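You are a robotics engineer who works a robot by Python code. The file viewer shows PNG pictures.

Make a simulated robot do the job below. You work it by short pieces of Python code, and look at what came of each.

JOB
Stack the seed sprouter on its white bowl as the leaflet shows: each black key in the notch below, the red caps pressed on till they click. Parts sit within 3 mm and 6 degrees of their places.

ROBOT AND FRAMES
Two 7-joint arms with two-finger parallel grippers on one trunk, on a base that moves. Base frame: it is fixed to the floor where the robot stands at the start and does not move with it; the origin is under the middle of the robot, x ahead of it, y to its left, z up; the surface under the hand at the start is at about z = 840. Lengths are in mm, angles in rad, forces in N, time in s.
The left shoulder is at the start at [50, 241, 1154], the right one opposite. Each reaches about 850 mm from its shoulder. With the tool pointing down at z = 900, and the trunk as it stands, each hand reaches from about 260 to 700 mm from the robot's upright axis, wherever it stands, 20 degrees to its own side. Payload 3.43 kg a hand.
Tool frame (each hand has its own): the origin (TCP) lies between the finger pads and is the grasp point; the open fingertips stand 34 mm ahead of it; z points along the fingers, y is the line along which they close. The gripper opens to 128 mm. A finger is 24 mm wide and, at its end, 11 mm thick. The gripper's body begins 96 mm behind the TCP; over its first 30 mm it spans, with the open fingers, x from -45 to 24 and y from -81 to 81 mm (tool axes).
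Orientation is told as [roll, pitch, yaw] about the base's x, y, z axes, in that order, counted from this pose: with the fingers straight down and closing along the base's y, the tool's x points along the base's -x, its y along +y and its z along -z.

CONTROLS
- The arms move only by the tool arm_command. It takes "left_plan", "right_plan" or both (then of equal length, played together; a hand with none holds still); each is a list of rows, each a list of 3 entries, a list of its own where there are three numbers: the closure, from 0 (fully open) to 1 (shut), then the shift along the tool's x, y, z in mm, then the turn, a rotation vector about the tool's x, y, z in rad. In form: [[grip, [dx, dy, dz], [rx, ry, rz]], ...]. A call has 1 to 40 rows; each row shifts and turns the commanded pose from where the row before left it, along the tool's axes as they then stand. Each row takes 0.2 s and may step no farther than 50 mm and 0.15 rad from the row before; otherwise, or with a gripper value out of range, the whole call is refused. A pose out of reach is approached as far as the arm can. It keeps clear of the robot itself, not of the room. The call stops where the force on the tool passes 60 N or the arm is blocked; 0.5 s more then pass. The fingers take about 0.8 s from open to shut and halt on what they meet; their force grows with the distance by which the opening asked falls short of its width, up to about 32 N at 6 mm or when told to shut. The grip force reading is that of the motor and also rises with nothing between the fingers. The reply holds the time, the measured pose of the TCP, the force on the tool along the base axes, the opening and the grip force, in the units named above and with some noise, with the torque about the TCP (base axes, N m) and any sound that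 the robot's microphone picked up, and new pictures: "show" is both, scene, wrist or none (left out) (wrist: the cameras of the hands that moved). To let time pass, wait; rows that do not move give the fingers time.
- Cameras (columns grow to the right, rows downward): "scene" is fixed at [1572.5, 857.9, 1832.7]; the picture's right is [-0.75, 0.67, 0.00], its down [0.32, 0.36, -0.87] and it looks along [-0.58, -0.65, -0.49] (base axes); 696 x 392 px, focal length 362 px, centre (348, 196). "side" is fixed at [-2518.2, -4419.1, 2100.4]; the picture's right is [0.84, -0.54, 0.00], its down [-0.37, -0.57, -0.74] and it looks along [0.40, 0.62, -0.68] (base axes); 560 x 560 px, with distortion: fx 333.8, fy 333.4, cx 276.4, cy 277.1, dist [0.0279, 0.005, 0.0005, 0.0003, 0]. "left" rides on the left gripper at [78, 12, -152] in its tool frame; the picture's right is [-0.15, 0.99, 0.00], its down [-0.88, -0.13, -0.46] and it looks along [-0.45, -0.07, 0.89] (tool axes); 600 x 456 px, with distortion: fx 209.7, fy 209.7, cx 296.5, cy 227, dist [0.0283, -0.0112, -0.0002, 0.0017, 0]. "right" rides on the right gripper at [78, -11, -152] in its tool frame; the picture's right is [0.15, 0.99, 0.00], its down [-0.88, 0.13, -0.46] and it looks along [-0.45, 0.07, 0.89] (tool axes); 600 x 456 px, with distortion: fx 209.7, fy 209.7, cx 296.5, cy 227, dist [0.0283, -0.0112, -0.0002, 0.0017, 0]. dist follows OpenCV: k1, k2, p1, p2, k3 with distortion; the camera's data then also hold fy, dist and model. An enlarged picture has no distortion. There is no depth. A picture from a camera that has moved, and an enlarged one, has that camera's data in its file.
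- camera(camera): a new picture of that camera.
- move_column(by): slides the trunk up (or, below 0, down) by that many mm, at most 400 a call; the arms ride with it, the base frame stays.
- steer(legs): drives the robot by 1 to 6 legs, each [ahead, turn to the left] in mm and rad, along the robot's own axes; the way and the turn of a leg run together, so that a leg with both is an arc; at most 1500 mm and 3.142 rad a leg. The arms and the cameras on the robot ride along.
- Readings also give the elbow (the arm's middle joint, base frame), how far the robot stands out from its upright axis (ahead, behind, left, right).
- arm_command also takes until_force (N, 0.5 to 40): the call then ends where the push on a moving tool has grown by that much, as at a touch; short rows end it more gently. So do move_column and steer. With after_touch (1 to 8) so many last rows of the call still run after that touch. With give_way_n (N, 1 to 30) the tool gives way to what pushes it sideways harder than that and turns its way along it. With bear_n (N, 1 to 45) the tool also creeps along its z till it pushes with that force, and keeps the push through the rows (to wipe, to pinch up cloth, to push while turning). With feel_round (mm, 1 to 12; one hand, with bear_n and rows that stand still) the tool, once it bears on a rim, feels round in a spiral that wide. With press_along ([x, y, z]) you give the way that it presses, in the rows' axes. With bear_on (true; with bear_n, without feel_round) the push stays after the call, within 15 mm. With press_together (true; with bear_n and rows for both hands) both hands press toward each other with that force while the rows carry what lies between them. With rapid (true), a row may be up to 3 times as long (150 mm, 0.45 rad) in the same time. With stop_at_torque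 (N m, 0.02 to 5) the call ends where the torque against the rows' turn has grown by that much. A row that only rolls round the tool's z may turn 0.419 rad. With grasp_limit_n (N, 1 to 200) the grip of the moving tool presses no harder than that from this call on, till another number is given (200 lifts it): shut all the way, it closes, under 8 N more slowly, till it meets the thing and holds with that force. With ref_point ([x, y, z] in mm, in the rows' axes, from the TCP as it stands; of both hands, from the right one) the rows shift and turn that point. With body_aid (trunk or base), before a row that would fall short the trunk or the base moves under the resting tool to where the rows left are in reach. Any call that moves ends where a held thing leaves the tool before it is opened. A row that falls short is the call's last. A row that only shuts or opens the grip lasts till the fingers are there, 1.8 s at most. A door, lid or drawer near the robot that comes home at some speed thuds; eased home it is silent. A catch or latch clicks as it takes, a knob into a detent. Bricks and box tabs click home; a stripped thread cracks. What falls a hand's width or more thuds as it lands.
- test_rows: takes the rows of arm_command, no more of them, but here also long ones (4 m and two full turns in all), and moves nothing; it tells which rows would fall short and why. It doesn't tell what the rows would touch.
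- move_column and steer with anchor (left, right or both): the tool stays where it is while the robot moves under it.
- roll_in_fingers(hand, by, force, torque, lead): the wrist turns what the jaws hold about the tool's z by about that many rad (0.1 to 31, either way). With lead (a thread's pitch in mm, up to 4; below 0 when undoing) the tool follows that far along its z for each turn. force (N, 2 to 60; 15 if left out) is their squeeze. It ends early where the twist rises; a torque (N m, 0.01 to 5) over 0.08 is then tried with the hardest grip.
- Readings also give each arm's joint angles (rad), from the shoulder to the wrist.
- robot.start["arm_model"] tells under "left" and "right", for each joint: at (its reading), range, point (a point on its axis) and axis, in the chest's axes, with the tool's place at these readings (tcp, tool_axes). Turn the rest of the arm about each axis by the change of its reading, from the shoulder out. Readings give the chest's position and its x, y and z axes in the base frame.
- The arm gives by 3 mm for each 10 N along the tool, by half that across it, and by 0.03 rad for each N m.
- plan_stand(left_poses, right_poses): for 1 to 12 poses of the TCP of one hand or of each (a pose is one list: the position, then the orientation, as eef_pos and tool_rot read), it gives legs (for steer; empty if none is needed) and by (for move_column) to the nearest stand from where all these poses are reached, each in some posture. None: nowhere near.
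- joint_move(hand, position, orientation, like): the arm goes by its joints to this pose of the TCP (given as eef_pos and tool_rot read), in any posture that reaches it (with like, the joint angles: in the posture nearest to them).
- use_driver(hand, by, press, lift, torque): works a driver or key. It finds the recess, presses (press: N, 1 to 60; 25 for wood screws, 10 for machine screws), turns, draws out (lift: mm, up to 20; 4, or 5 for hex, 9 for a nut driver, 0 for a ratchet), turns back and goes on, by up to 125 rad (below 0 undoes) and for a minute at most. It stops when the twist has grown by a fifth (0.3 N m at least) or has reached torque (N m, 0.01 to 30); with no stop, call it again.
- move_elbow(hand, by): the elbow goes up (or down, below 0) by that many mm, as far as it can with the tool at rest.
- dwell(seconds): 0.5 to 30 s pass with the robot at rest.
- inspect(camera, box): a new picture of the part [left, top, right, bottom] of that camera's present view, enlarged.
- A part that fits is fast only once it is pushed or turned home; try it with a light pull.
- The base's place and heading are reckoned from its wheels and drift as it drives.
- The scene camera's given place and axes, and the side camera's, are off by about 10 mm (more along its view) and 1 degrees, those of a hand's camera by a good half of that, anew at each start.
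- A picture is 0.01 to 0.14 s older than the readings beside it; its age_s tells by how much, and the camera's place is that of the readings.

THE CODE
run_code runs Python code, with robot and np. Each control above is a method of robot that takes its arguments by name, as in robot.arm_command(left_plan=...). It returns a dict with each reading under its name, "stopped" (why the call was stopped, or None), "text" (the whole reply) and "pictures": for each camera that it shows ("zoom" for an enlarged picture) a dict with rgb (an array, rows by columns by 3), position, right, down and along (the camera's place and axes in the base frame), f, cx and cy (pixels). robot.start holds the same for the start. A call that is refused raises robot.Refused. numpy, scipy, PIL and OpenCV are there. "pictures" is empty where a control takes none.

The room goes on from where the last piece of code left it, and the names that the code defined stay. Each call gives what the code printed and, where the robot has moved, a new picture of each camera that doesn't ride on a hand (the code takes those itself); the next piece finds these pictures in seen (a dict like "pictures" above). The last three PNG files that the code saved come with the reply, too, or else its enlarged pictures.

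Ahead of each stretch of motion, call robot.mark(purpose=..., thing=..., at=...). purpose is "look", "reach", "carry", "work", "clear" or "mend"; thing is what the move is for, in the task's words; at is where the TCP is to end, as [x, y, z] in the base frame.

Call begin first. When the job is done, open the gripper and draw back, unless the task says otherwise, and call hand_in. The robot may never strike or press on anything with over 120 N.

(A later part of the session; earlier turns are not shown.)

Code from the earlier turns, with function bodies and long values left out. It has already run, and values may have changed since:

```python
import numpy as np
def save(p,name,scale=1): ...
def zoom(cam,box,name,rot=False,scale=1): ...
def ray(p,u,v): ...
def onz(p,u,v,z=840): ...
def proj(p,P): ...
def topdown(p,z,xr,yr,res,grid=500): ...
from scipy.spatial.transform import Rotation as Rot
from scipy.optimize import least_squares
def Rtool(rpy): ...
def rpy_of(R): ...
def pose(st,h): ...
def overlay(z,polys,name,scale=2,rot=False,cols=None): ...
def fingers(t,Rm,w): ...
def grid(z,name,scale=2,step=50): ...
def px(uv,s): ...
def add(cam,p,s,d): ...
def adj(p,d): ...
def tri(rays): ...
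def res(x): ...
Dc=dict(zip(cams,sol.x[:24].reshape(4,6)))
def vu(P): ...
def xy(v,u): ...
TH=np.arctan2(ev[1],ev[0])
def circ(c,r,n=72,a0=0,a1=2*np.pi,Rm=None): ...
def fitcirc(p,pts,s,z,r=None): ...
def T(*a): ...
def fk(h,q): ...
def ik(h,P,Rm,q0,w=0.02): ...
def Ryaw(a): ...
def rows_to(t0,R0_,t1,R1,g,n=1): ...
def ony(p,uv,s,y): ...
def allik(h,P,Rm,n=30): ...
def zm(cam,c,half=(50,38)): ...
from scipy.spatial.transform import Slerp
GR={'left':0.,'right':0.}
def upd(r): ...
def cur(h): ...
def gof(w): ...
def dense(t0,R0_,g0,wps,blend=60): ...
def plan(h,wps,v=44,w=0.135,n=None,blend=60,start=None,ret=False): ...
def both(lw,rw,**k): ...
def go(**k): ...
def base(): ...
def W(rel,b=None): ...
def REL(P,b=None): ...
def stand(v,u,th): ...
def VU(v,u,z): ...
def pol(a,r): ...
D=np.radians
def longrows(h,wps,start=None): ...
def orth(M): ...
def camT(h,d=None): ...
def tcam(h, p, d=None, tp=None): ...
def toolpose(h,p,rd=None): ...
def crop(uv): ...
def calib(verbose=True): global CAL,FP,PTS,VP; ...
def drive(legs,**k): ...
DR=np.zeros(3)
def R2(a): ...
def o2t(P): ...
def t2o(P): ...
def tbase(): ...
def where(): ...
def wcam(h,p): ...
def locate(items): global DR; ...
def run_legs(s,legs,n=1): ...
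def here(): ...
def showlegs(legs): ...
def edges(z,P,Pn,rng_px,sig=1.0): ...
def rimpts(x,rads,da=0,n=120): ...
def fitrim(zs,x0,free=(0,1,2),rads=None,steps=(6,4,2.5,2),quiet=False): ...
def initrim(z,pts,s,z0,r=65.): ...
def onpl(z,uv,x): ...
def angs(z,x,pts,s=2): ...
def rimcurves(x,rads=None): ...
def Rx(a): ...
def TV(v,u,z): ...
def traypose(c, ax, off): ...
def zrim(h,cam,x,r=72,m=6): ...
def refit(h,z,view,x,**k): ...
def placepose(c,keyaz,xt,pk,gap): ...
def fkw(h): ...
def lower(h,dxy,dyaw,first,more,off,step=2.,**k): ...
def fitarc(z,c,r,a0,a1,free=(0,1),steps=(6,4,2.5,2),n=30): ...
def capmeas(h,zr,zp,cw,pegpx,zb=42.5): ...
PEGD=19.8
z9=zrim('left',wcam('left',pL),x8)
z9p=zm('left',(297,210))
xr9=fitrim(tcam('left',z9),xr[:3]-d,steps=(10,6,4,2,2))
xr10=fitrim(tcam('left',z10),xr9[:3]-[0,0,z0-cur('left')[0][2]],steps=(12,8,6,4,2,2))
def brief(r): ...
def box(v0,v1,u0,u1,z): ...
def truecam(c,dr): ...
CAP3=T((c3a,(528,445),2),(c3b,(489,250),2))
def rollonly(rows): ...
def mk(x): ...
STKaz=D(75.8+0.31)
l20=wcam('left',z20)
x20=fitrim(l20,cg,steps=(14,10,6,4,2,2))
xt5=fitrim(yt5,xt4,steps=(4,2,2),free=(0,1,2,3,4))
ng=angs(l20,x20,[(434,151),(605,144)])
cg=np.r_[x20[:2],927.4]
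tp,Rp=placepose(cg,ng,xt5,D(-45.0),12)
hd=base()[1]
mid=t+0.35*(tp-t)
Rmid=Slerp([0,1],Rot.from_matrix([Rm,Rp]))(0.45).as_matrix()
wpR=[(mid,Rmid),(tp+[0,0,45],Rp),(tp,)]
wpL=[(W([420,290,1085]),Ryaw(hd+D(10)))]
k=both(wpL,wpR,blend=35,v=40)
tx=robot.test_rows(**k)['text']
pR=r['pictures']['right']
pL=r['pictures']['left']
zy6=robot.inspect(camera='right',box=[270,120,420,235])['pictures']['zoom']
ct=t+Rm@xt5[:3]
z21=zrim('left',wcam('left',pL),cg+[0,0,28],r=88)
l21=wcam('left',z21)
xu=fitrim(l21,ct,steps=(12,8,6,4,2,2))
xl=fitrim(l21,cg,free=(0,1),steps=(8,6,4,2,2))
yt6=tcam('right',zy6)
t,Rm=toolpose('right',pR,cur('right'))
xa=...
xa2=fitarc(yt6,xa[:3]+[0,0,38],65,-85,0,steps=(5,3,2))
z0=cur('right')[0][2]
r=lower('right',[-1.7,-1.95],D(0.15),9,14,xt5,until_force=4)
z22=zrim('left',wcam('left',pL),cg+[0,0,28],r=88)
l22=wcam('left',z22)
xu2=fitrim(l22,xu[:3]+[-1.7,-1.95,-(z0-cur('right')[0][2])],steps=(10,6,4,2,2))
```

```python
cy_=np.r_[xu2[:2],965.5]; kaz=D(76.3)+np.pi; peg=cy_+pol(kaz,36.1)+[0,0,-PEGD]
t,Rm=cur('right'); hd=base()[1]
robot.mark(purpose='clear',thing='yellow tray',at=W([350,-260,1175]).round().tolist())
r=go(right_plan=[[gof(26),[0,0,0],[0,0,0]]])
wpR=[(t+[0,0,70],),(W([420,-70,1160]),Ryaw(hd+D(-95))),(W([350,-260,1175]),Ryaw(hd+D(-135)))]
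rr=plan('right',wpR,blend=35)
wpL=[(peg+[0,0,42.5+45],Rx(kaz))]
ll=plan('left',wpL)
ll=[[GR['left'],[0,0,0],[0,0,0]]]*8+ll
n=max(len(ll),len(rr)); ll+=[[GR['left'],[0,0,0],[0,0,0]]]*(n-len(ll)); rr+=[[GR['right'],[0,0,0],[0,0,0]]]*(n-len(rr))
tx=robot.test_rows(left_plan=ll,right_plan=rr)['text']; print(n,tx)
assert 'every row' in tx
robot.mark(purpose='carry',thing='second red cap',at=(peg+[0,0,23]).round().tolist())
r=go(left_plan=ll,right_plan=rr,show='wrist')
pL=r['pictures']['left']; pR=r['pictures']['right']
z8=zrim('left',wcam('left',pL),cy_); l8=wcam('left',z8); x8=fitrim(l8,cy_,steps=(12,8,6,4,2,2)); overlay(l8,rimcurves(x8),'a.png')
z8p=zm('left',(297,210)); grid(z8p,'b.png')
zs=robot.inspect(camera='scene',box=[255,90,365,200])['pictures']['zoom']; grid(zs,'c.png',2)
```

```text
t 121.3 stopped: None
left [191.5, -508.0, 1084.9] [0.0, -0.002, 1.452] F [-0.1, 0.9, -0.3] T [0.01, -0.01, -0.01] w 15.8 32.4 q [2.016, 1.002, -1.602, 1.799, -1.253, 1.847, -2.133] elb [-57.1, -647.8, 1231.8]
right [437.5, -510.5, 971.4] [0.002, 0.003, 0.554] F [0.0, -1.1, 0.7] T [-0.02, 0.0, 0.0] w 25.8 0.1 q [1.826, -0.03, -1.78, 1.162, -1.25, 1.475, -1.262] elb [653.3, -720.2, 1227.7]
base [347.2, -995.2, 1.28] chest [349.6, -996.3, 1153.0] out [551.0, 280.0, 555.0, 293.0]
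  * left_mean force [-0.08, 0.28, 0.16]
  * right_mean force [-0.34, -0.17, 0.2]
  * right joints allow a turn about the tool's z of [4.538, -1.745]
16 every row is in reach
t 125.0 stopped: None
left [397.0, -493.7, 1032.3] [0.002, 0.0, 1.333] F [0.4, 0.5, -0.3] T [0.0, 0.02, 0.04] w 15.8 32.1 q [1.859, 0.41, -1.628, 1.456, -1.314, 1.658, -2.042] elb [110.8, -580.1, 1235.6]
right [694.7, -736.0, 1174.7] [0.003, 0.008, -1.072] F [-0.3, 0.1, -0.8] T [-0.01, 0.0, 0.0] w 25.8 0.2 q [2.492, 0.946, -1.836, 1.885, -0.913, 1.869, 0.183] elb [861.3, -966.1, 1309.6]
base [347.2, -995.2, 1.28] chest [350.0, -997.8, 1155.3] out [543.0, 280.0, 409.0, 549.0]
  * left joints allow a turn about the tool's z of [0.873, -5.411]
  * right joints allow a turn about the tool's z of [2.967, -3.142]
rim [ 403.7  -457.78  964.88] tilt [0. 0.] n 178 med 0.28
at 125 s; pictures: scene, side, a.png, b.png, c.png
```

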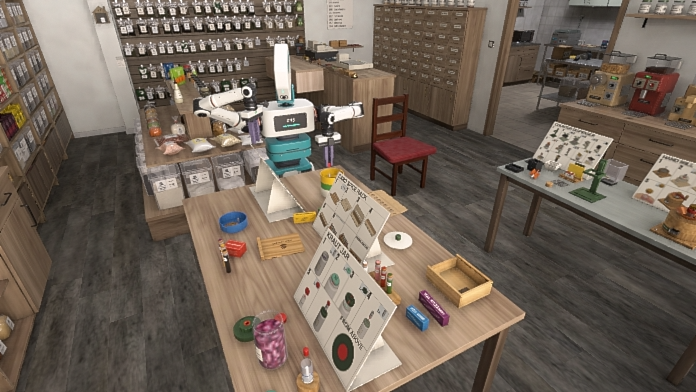

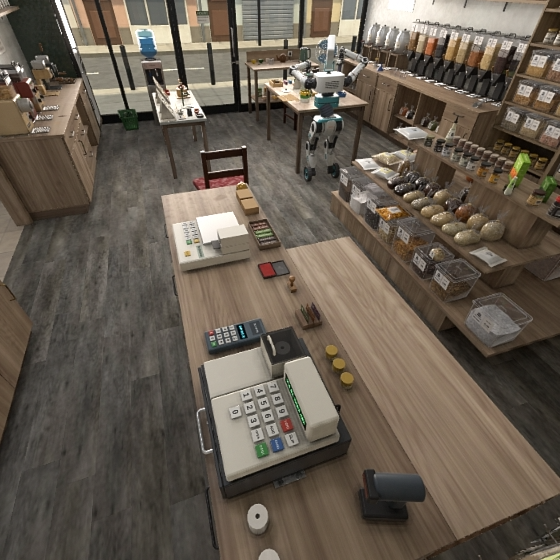

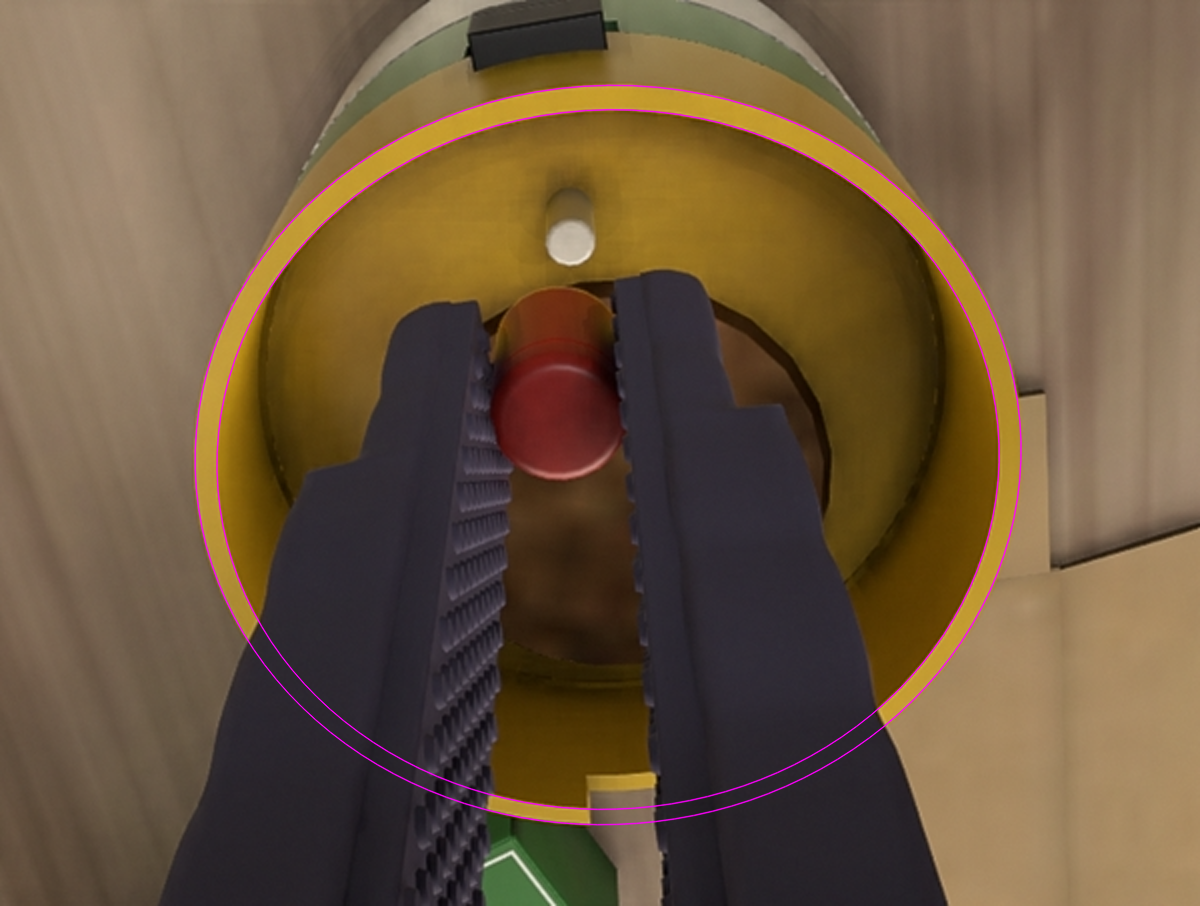

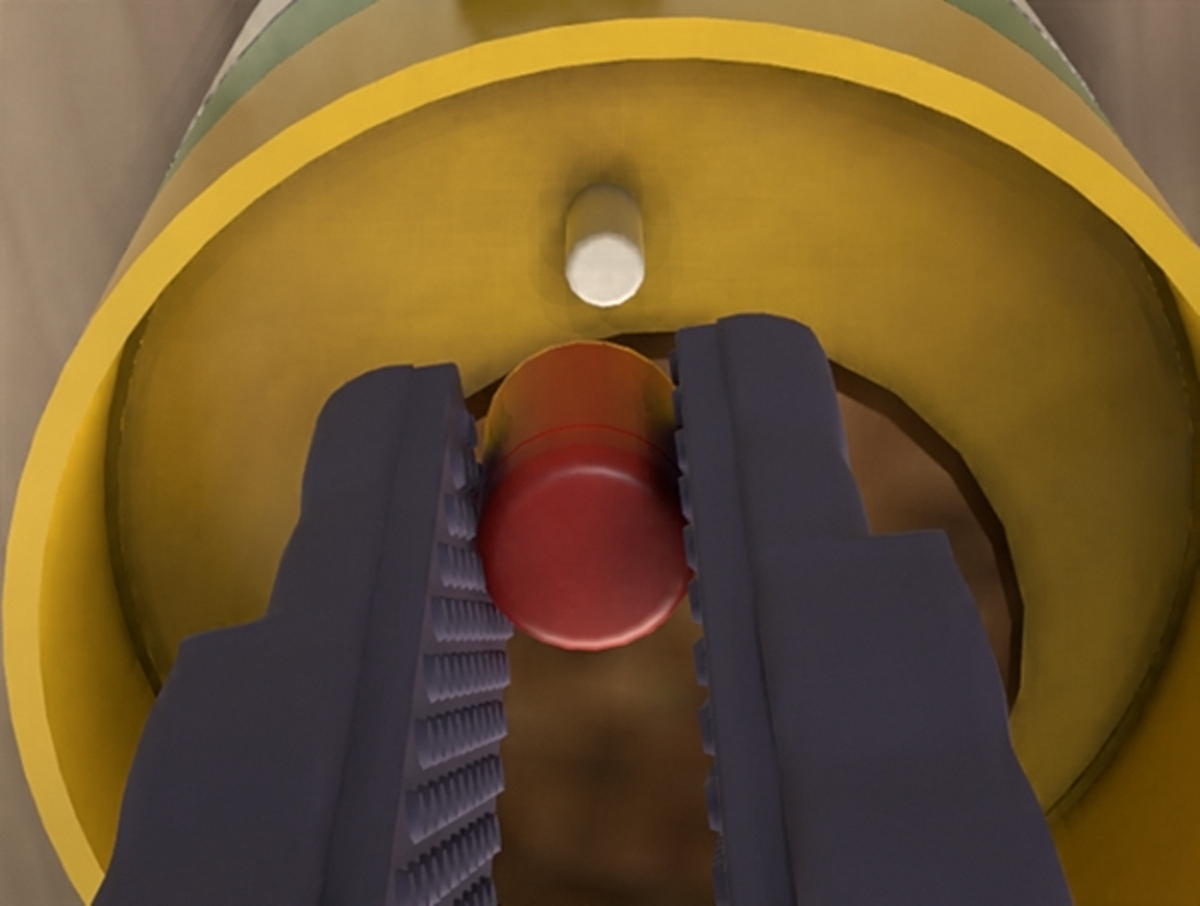

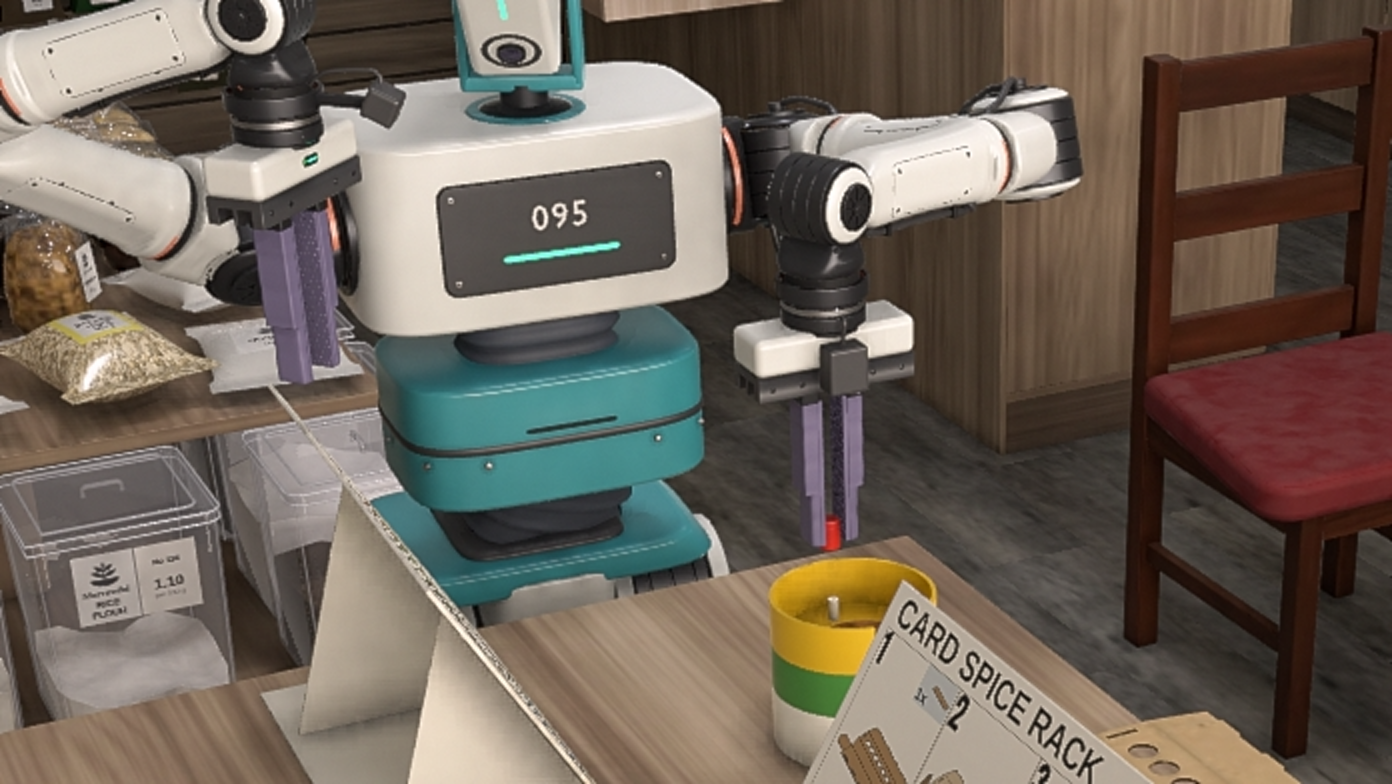

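```python
hand_pic=(zs,cur('right'),DR.copy())
def capmeas(h,zr,zp,cw,pegpx,zb=42.5):
    t,Rm=cur(h); xr=fitrim(tcam(h,zr),Rm.T@(cw-t),steps=(12,8,6,4,2,2)); fitrim(tcam(h,zr),xr,free=(0,1,2,3,4))
    zt=tcam(h,zp); p0=onz(zt,*px(pegpx,2),xr[2]+PEGD)
    print('peg top',p0,'radius from axis',np.linalg.norm(p0[:2]-xr[:2]))
    cbm=fitarc(zt,[0,0,zb],8.5,-60,60,steps=(8,6,4,2,2)); ctp=fitarc(zt,[0,0,zb-21.5],8.5,120,240,steps=(8,6,4,2,2))
    overlay(zt,[circ(p0,4),circ(p0+[0,0,17],4),circ(cbm[:3],8.5),circ(ctp[:3],8.5)],'a.png')
    return xr,p0,cbm,ctp
xr,p0,cbm,ctp=capmeas('left',z8,z8p,x8[:3],(605,269))
cc=(cbm[:2]+ctp[:2])/2; d=np.r_[p0[:2]-cc,p0[2]-42.5-4]; print(d); assert np.linalg.norm(d[:2])<5
def capnear(d):
    global pL,z9,z9p,xr9
    rows=[[1.0,(d*[a,a,b]).tolist(),[0,0,0]] for a,b in((.5,.25),(.4,.35),(.1,.25),(0,.15))]
    r=go(left_plan=rows,show='wrist'); pL=r['pictures']['left']
    z9=zrim('left',wcam('left',pL),x8); z9p=zm('left',(297,210))
    xr9=fitrim(tcam('left',z9),xr[:3]-d,steps=(10,6,4,2,2))
    pp=xr9[:3]+(p0-xr[:3]); print('peg top in tool',pp,'cap',cc)
    zt=tcam('left',z9p); overlay(zt,[circ(pp,4),circ(pp+[0,0,17],4),circ(np.r_[cc,42.5],8.5)],'b.png'); return pp
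pp=capnear(d)
```

```text
rim [-36.04   1.86  67.48] tilt [0. 0.] n 180 med 0.28
rim [-36.02   1.89  67.4 ] tilt [0.002 0.001] n 181 med 0.27
peg top [ 0.197  1.685 87.283] radius from axis 36.23375017409223
arc [ 0.33  0.33 42.5   8.5 ] 24 0.36
arc [ 0.07 -0.21 21.    8.5 ] 28 0.19
[-0.001  1.621 40.783]
t 126.1 stopped: None
left [394.5, -493.2, 992.7] [0.002, 0.0, 1.333] F [-0.6, 0.0, 1.1] T [0.02, 0.0, 0.04] w 15.8 31.9 q [1.794, 0.431, -1.658, 1.503, -1.368, 1.592, -2.026] elb [103.8, -577.5, 1218.8]
right [694.4, -735.6, 1174.6] [0.003, 0.002, -1.071] F [-0.4, -0.3, 0.3] T [0.02, 0.01, -0.02] w 25.8 0.1 q [2.492, 0.944, -1.836, 1.883, -0.913, 1.869, 0.182] elb [863.9, -966.8, 1308.5]
base [347.2, -995.2, 1.28] chest [350.1, -997.7, 1155.3] out [542.0, 280.0, 415.0, 548.0]
  * left joints allow a turn about the tool's z of [0.873, -5.411]
rim [-36.45  -0.37  27.18] tilt [0. 0.] n 188 med 0.29
peg top in tool [-0.217 -0.547 46.982] cap [0.199 0.064]
at 126 s; pictures: scene, side, a.png, b.png
```

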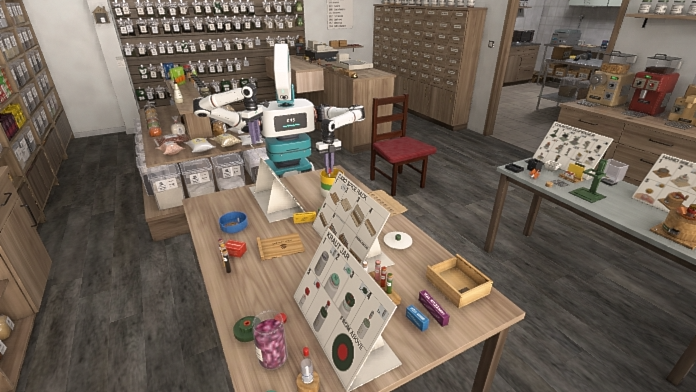

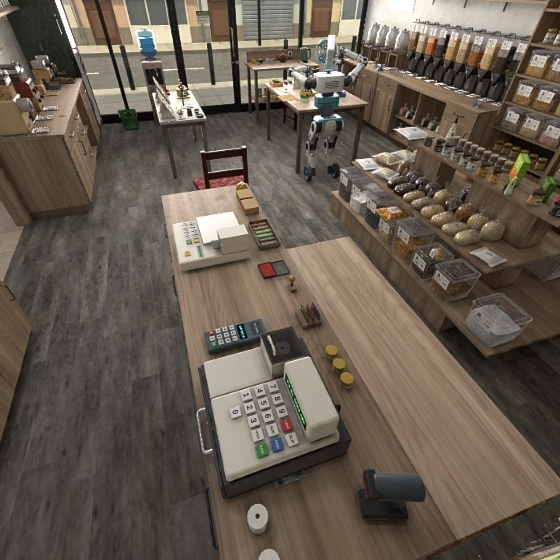

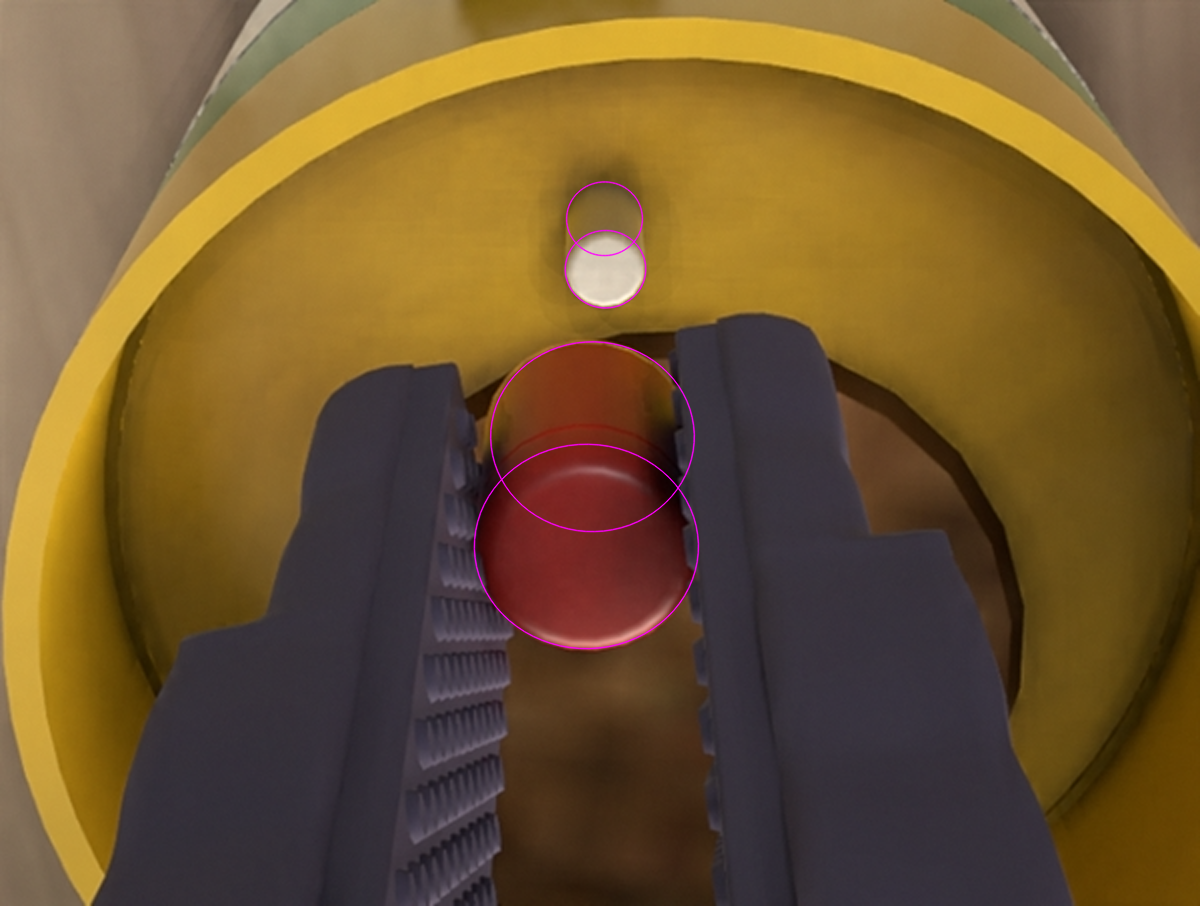

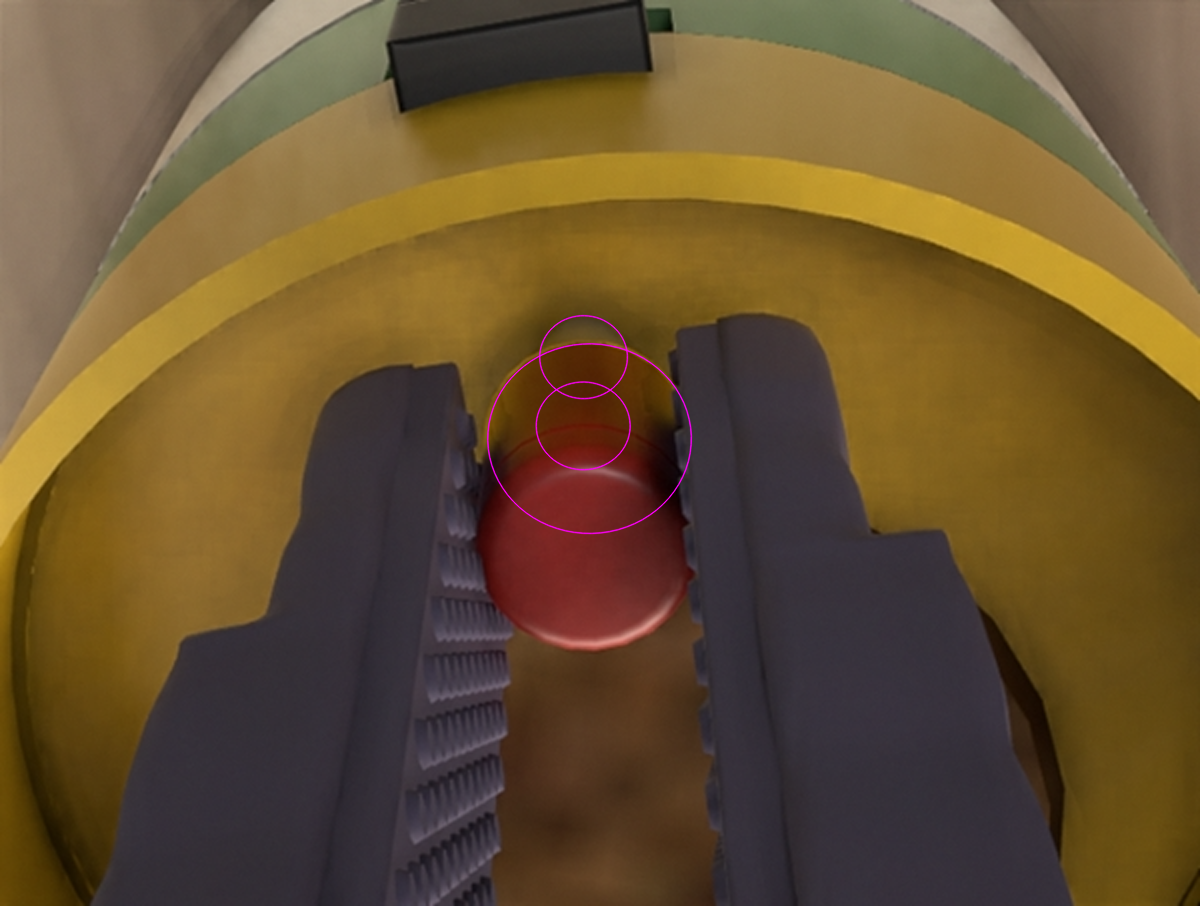

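```python
def press(dx,dy,total):
    global pL,xr10,r
    z0=cur('left')[0][2]; n=int(np.ceil(total/2.2))
    rows=[[1.0,[dx,dy,total/n],[0,0,0]]]+[[1.0,[0,0,total/n],[0,0,0]]]*(n-1)
    r=go(left_plan=rows,until_force=14,show='wrist'); print('sank',z0-cur('left')[0][2]); pL=r['pictures']['left']
    z10=zrim('left',wcam('left',pL),x8); z10p=zm('left',(297,210))
    xr10=fitrim(tcam('left',z10),xr9[:3]-[0,0,z0-cur('left')[0][2]],steps=(12,8,6,4,2,2))
    overlay(tcam('left',z10p),[circ(np.r_[cc,42.5],8.5),circ(np.r_[cc,21],8.5)],'a.png')
robot.mark(purpose='work',thing='second red cap',at=(cur('left')[0]-[0,0,24]).round().tolist())
press(-0.45,-0.35,27.0)
```

```text
t 129.0 stopped: None
left [394.9, -492.3, 969.5] [-0.002, -0.006, 1.334] F [0.6, 1.2, 8.8] T [0.01, -0.07, -0.02] w 15.8 32.0 q [1.756, 0.436, -1.676, 1.518, -1.407, 1.552, -2.019] elb [105.1, -575.0, 1205.0]
right [695.0, -735.7, 1174.9] [0.003, 0.004, -1.071] F [-0.4, -0.5, 0.1] T [0.03, 0.03, 0.04] w 25.8 0.1 q [2.491, 0.944, -1.838, 1.881, -0.915, 1.869, 0.18] elb [863.9, -966.8, 1308.5]
base [347.2, -995.2, 1.28] chest [350.1, -998.3, 1155.5] out [542.0, 280.0, 418.0, 549.0]
  * left joints allow a turn about the tool's z of [0.873, -5.411]
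  * heard snap
sank 23.200000000000045
rim [-35.52   0.04   4.14] tilt [0. 0.] n 160 med 0.32
at 129 s; pictures: scene, side, a.png
```

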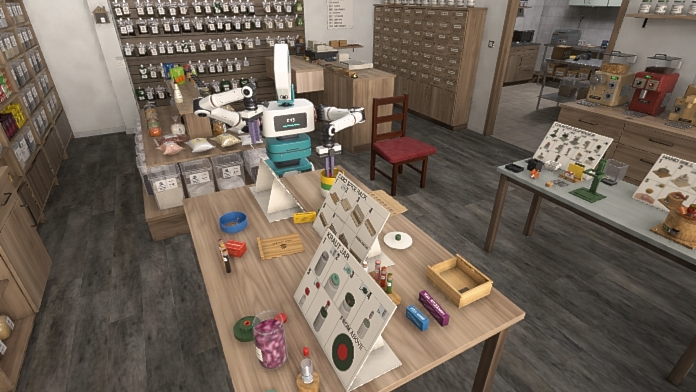

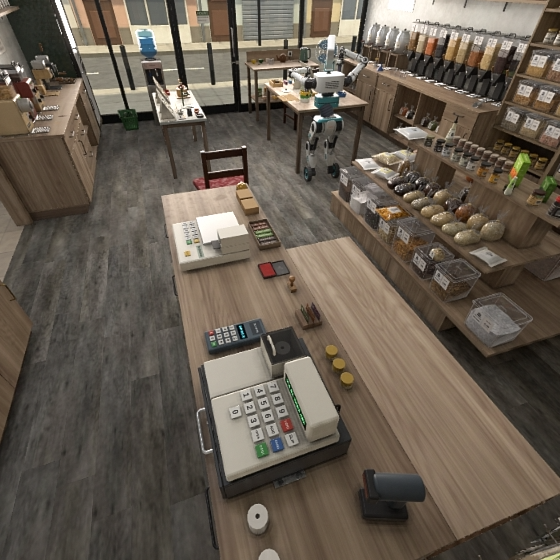

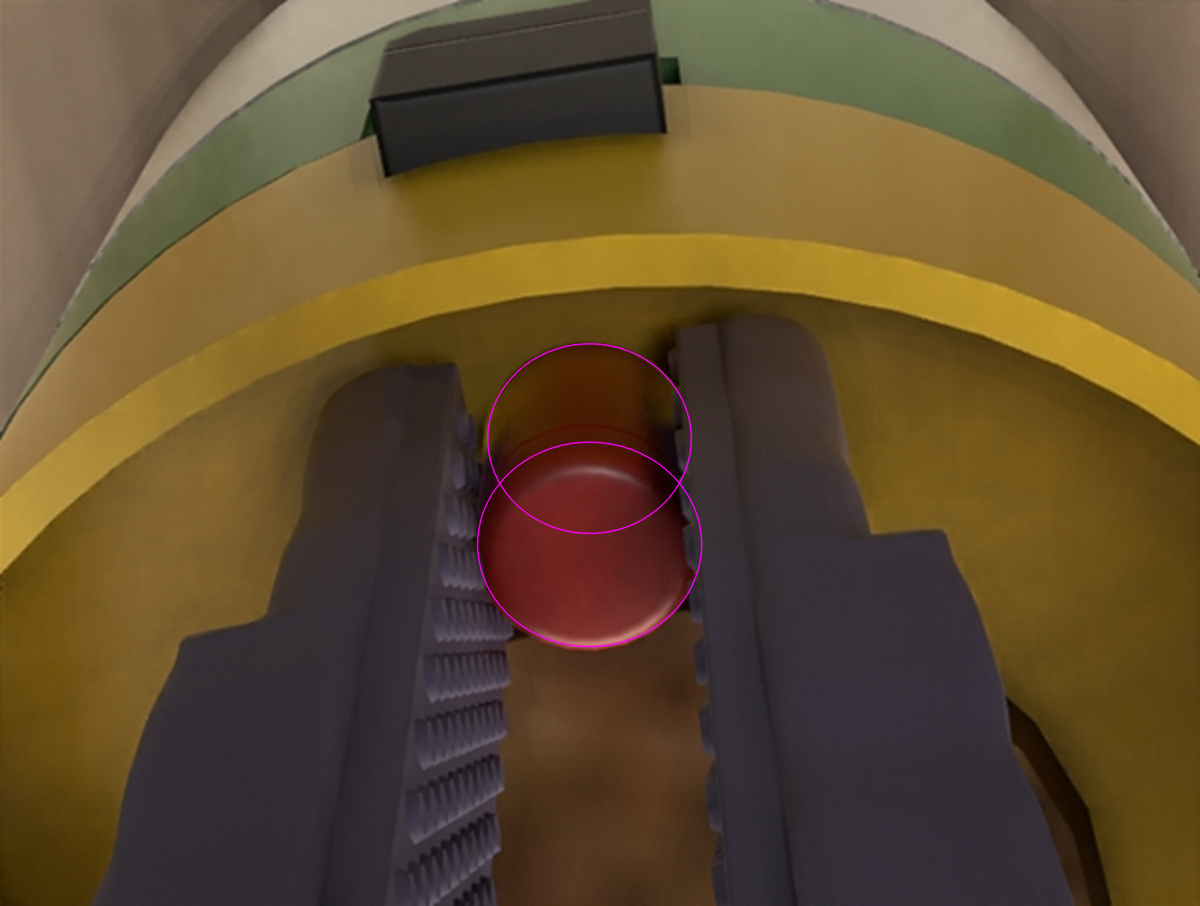

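```python
def pulltest(unload):
    global pL,r
    zc=cur('left')[0][2]
    r=go(left_plan=[[1.0,[0,0,-unload],[0,0,0]],[1.0,[0,0,-2.3],[0,0,0]],[1.0,[0,0,0],[0,0,0]],[1.0,[0,0,0],[0,0,0]]],show='wrist'); pL=r['pictures']['left']
    print('rose',cur('left')[0][2]-zc)
    z12=zrim('left',wcam('left',pL),x8); x=fitrim(tcam('left',z12),xr10[:3],steps=(12,8,6,4,2,2)); grid(z12,'a.png')
    return abs(x[2]-xr10[2])<0.7 and r['left_mean force'][2]<-0.4
ok=pulltest(4.0); print('holds',ok)
if ok:
    robot.mark(purpose='clear',thing='second red cap',at=W([300,250,1160]).round().tolist())
    r=go(left_plan=[[1.0,[0,0,1.8],[0,0,0]],[1.0,[0,0,1.0],[0,0,0]],[1.0,[0,0,0],[0,0,0]],[gof(25),[0,0,0],[0,0,0]]])
    t,Rm=cur('left'); hd=base()[1]
    wp=[(t+[0,0,75],),(W([300,250,1160]),Ryaw(hd+D(35)),gof(34))]
    wr=[(cur('right')[0],Ryaw(hd+D(-205)))]
    r=go(**both(wp,wr,blend=35),show='wrist'); pL=r['pictures']['left']
    z13=zrim('left',wcam('left',pL),cy_); l13=wcam('left',z13); x13=fitrim(l13,cy_,steps=(12,8,6,4,2,2)); grid(z13,'b.png')
zs_h,(t,Rm),drh=hand_pic; M=np.eye(3); M[:2,:2]=R2(drh[2]); tt=M@t+np.r_[drh[:2],0]; RR=M@Rm
def boxl(x0,x1,y0,y1,z): return np.array([[x0,y0,z],[x1,y0,z],[x1,y1,z],[x0,y1,z],[x0,y0,z]])@RR.T+tt
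overlay(adj(zs_h,Dc['scene']),[boxl(-24,24,-81,81,-96),boxl(-12,12,-24,24,34),boxl(64,92,-25,3,-148),np.array([[78,-11,-152.]])@RR.T+tt],'c.png',scale=2);
```

```text
t 129.9 stopped: None
left [394.8, -491.0, 970.4] [0.001, 0.002, 1.334] F [0.0, 0.1, -1.0] T [-0.01, 0.03, 0.0] w 15.8 31.9 q [1.758, 0.433, -1.674, 1.511, -1.398, 1.56, -2.023] elb [105.6, -576.5, 1209.3]
right [695.0, -734.5, 1174.9] [0.003, 0.002, -1.071] F [-0.4, 0.1, 0.3] T [-0.03, -0.02, -0.01] w 25.8 0.1 q [2.491, 0.944, -1.836, 1.88, -0.915, 1.871, 0.18] elb [863.9, -966.8, 1308.5]
base [347.2, -995.2, 1.28] chest [350.1, -997.7, 1155.3] out [543.0, 280.0, 416.0, 548.0]
  * left_mean force [-0.25, -0.35, -1.15]
  * right_mean force [0.03, -0.39, -0.2]
  * left joints allow a turn about the tool's z of [0.873, -5.411]
rose 0.8999999999999773
rim [-35.58   0.03   4.19] tilt [0. 0.] n 158 med 0.33
holds True
t 131.2 stopped: None
left [394.4, -492.3, 967.5] [-0.001, 0.0, 1.334] F [0.1, -0.5, 0.0] T [0.01, -0.01, 0.02] w 24.6 0.1 q [1.754, 0.435, -1.676, 1.515, -1.405, 1.553, -2.021] elb [104.8, -576.8, 1207.1]
right [695.0, -734.7, 1174.8] [0.003, 0.002, -1.071] F [0.2, 0.4, -0.2] T [-0.02, 0.0, -0.01] w 25.8 0.1 q [2.491, 0.944, -1.836, 1.88, -0.915, 1.869, 0.18] elb [863.9, -966.8, 1308.5]
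base [347.2, -995.2, 1.28] chest [350.0, -997.8, 1155.3] out [542.0, 280.0, 417.0, 548.0]
  * left_mean force [-0.13, -0.23, 0.39]
  * right_mean force [-0.17, 0.11, -0.02]
  * left joints allow a turn about the tool's z of [0.873, -5.411]
t 134.3 stopped: None
left [194.6, -634.5, 1160.6] [-0.001, 0.002, 1.89] F [0.3, 0.0, -0.8] T [-0.02, -0.02, 0.02] w 37.0 0.0 q [2.251, 1.03, -1.471, 2.051, -0.897, 1.976, -1.351] elb [-71.1, -678.4, 1265.7]
right [695.3, -734.1, 1174.9] [-0.002, -0.002, -2.301] F [0.5, -0.6, 0.1] T [0.0, 0.0, 0.03] w 25.8 0.0 q [2.649, 0.904, -2.046, 1.873, -0.855, 1.791, 1.333] elb [846.1, -984.7, 1333.9]
base [347.2, -995.2, 1.28] chest [350.0, -997.8, 1154.8] out [446.0, 280.0, 559.0, 545.0]
  * left joints allow a turn about the tool's z of [1.571, -4.538]
  * right joints allow a turn about the tool's z of [1.745, -4.363]
rim [ 404.65 -456.62  965.68] tilt [0. 0.] n 225 med 0.28
at 134 s; pictures: scene, side, a.png, b.png, c.png
```

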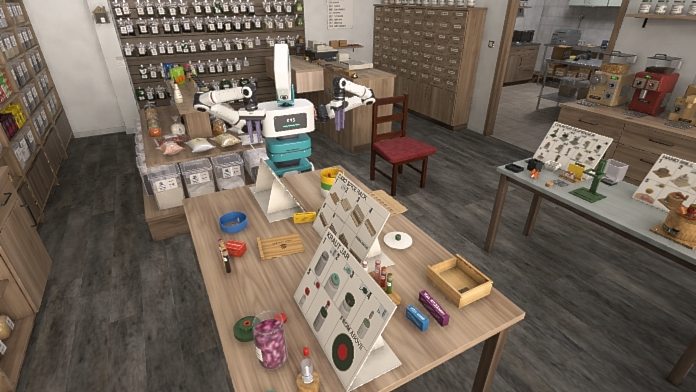

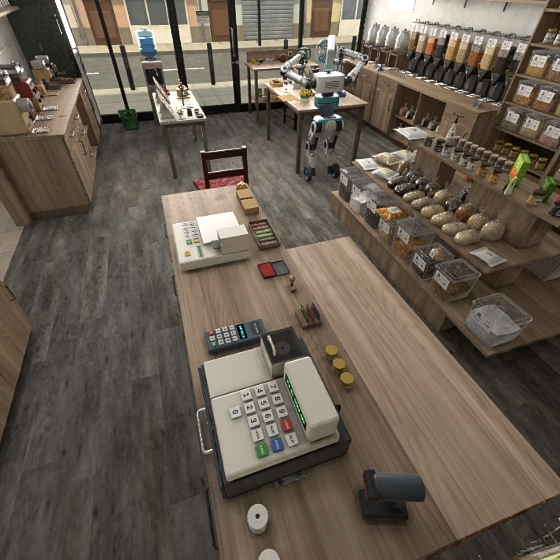

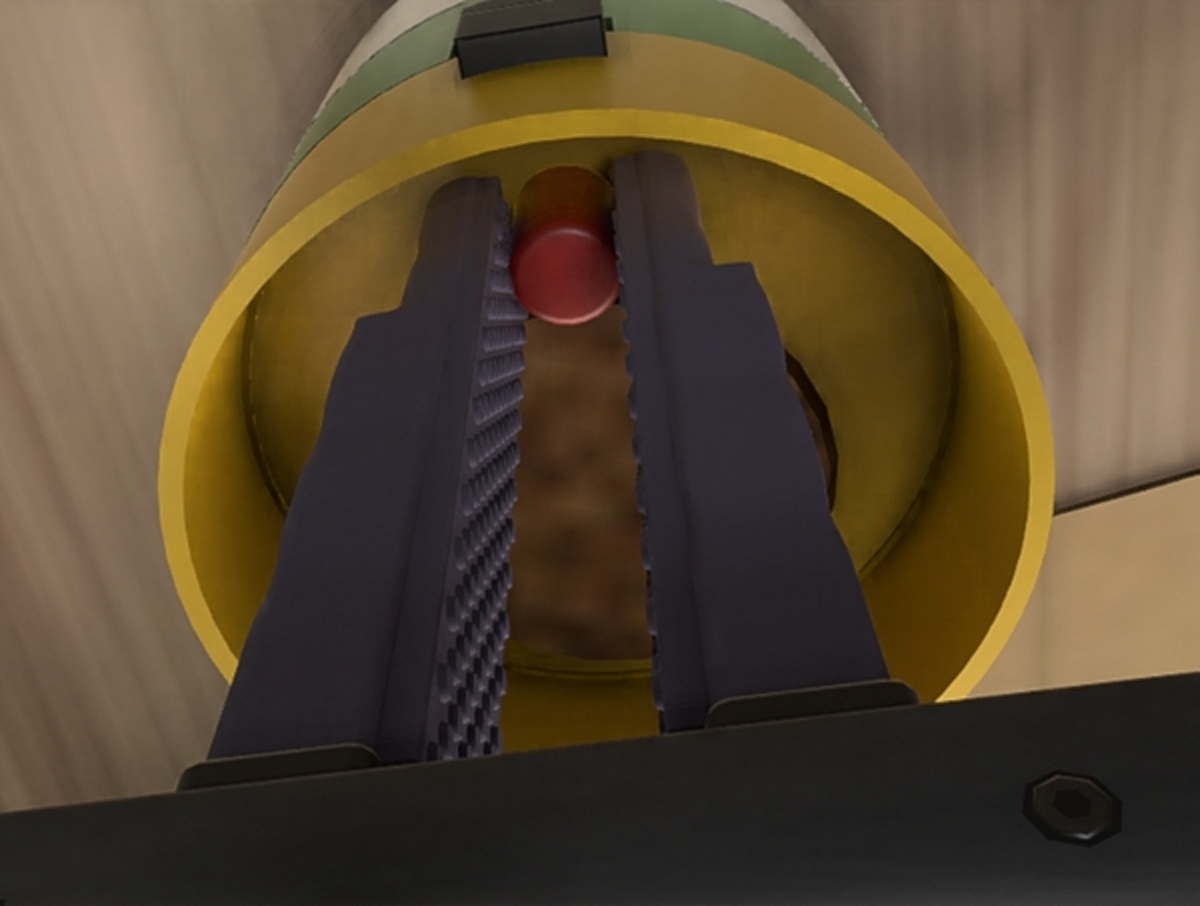

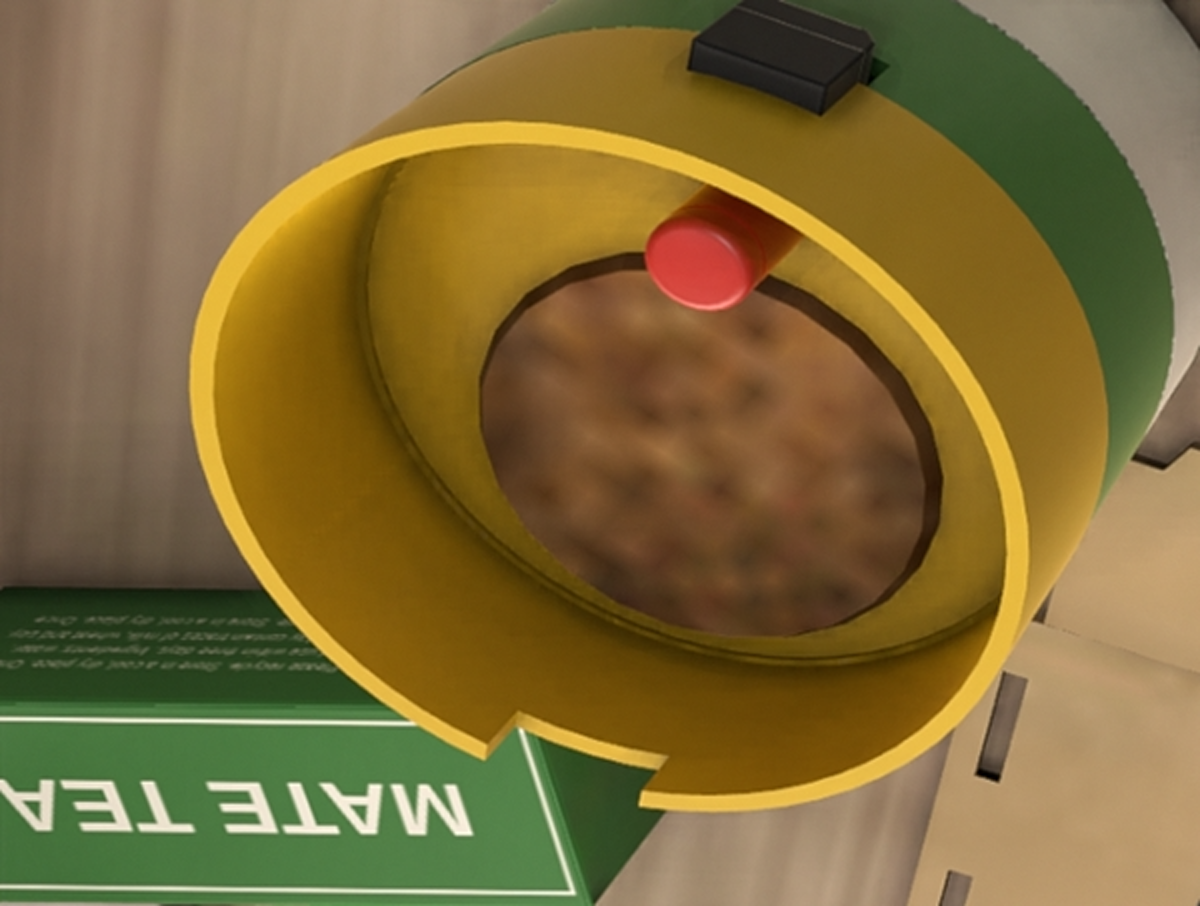

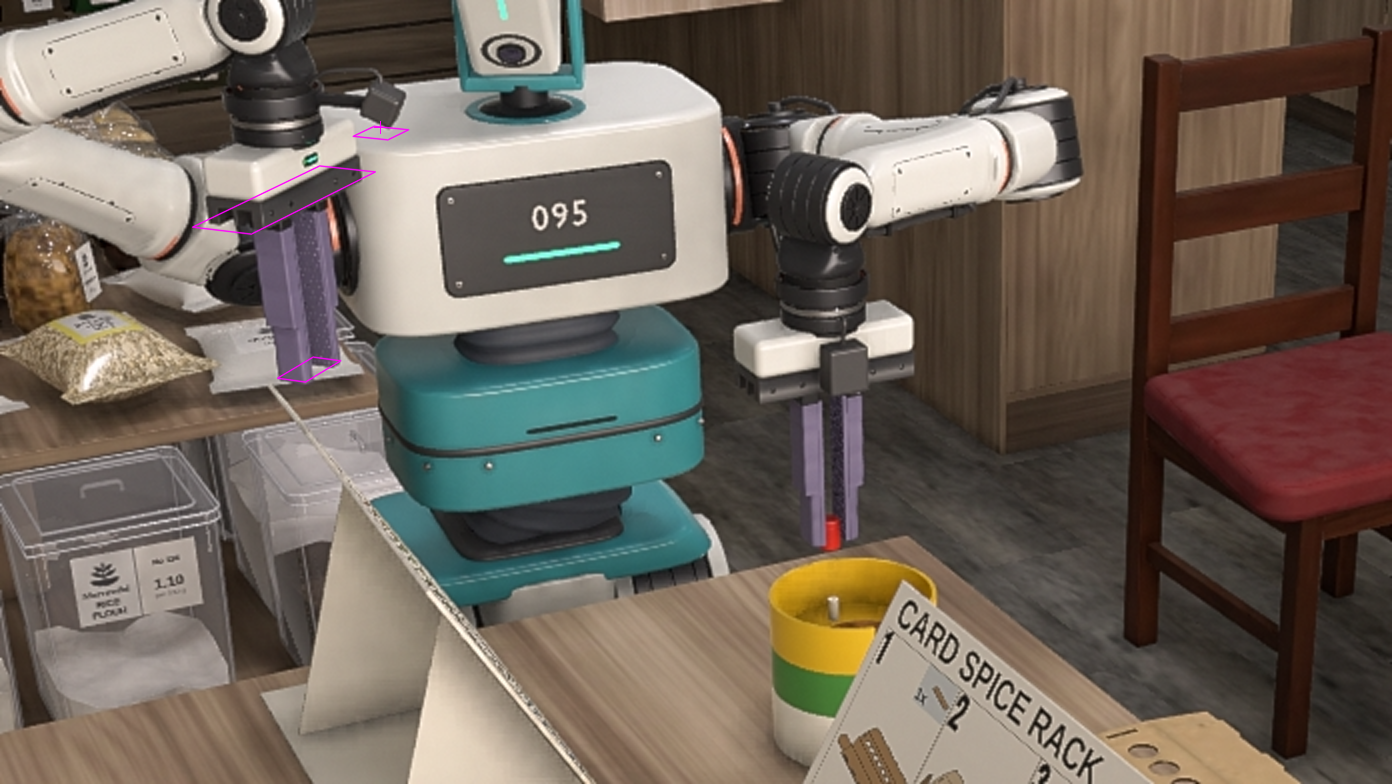

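```python
STK=o2t(np.r_[x13[:2],0]); STKaz=angs(l13,x13,[(486,758),(640,806)])+DR[2]; print(vu(STK),np.degrees(STKaz-TH))
s=here(); s[2]=(s[2]+np.pi)%(2*np.pi)-np.pi
def mk(x): return [[-160,-s[2]],[x[0],0],[x[1]*np.pi/2,np.pi/2],[x[2],D(3)],[80,D(15)]]
goal=np.array([1255,830])
so=least_squares(lambda x:np.r_[run_legs(s,mk(x))[-1][:2]-goal],[740,310,700]); legs=mk(so.x); showlegs(legs)
Bf=stand(1245,830,108); gpt=np.r_[CAP3[:2],881]; Rg=Rx(TH+D(-21))
q,e=ik('left',REL(gpt,Bf)-[0,0,1154],Rot.from_rotvec([0,0,-Bf[1]]).as_matrix()@Rg,np.array([1.7,0.9,-1.8,1.3,-1.5,1.4,-1.8])); print(q,e,'elbow',vu(W(fk('left',q)[2][3]+[0,0,1154],Bf)))
assert e<0.1
robot.mark(purpose='reach',thing='third red cap',at=t2o(gpt).round().tolist())
r=drive(legs)
pL=robot.camera(camera='left')['pictures']['left']; save(pL,'a.png',2)
pR=robot.camera(camera='right')['pictures']['right']; save(pR,'b.png',2)
```

```text
pts r [64.5 65. ] dir 76.86 width 25.7
[215.547 327.53    0.   ] 89.90088793183448
[[-160, np.float64(-1.508)], [765, 0], [547, 1.571], [713, np.float64(0.052)], [80, np.float64(0.262)]]
[[ 281.1 -210.1   86.4]
 [ 175.2 -309.6    0. ]
 [ 939.8 -309.6    0. ]
 [1288.2   38.8   90. ]
 [1269.5  751.6   93. ]
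 [1255.   830.   108. ]]
[ 1.65   0.858 -1.817  1.354 -1.479  1.4   -1.77 ] 1.4364262699270795e-06 elbow [ 722.054  940.906 1166.244]
t 150.6 stopped: None
left [1230.5, 112.3, 1160.7] [0.001, -0.001, 2.28] F [-0.2, 0.5, -0.3] T [-0.01, -0.01, 0.04] w 33.9 0.0 q [2.248, 1.03, -1.468, 2.053, -0.901, 1.979, -1.347] elb [1000.1, -24.9, 1267.4]
right [1733.2, 209.6, 1174.4] [-0.003, -0.003, -1.913] F [0.0, -0.2, -0.3] T [-0.02, -0.02, -0.01] w 25.8 0.0 q [2.646, 0.906, -2.042, 1.874, -0.857, 1.791, 1.335] elb [1969.9, 37.8, 1332.7]
base [1511.9, -163.3, 1.674] chest [1511.0, -163.0, 1155.8] out [446.0, 280.0, 560.0, 545.0]
  * cut short leg 3
stand v,u,th [1228.  863.] 109.0
at 151 s; pictures: scene, side, a.png, b.png
```

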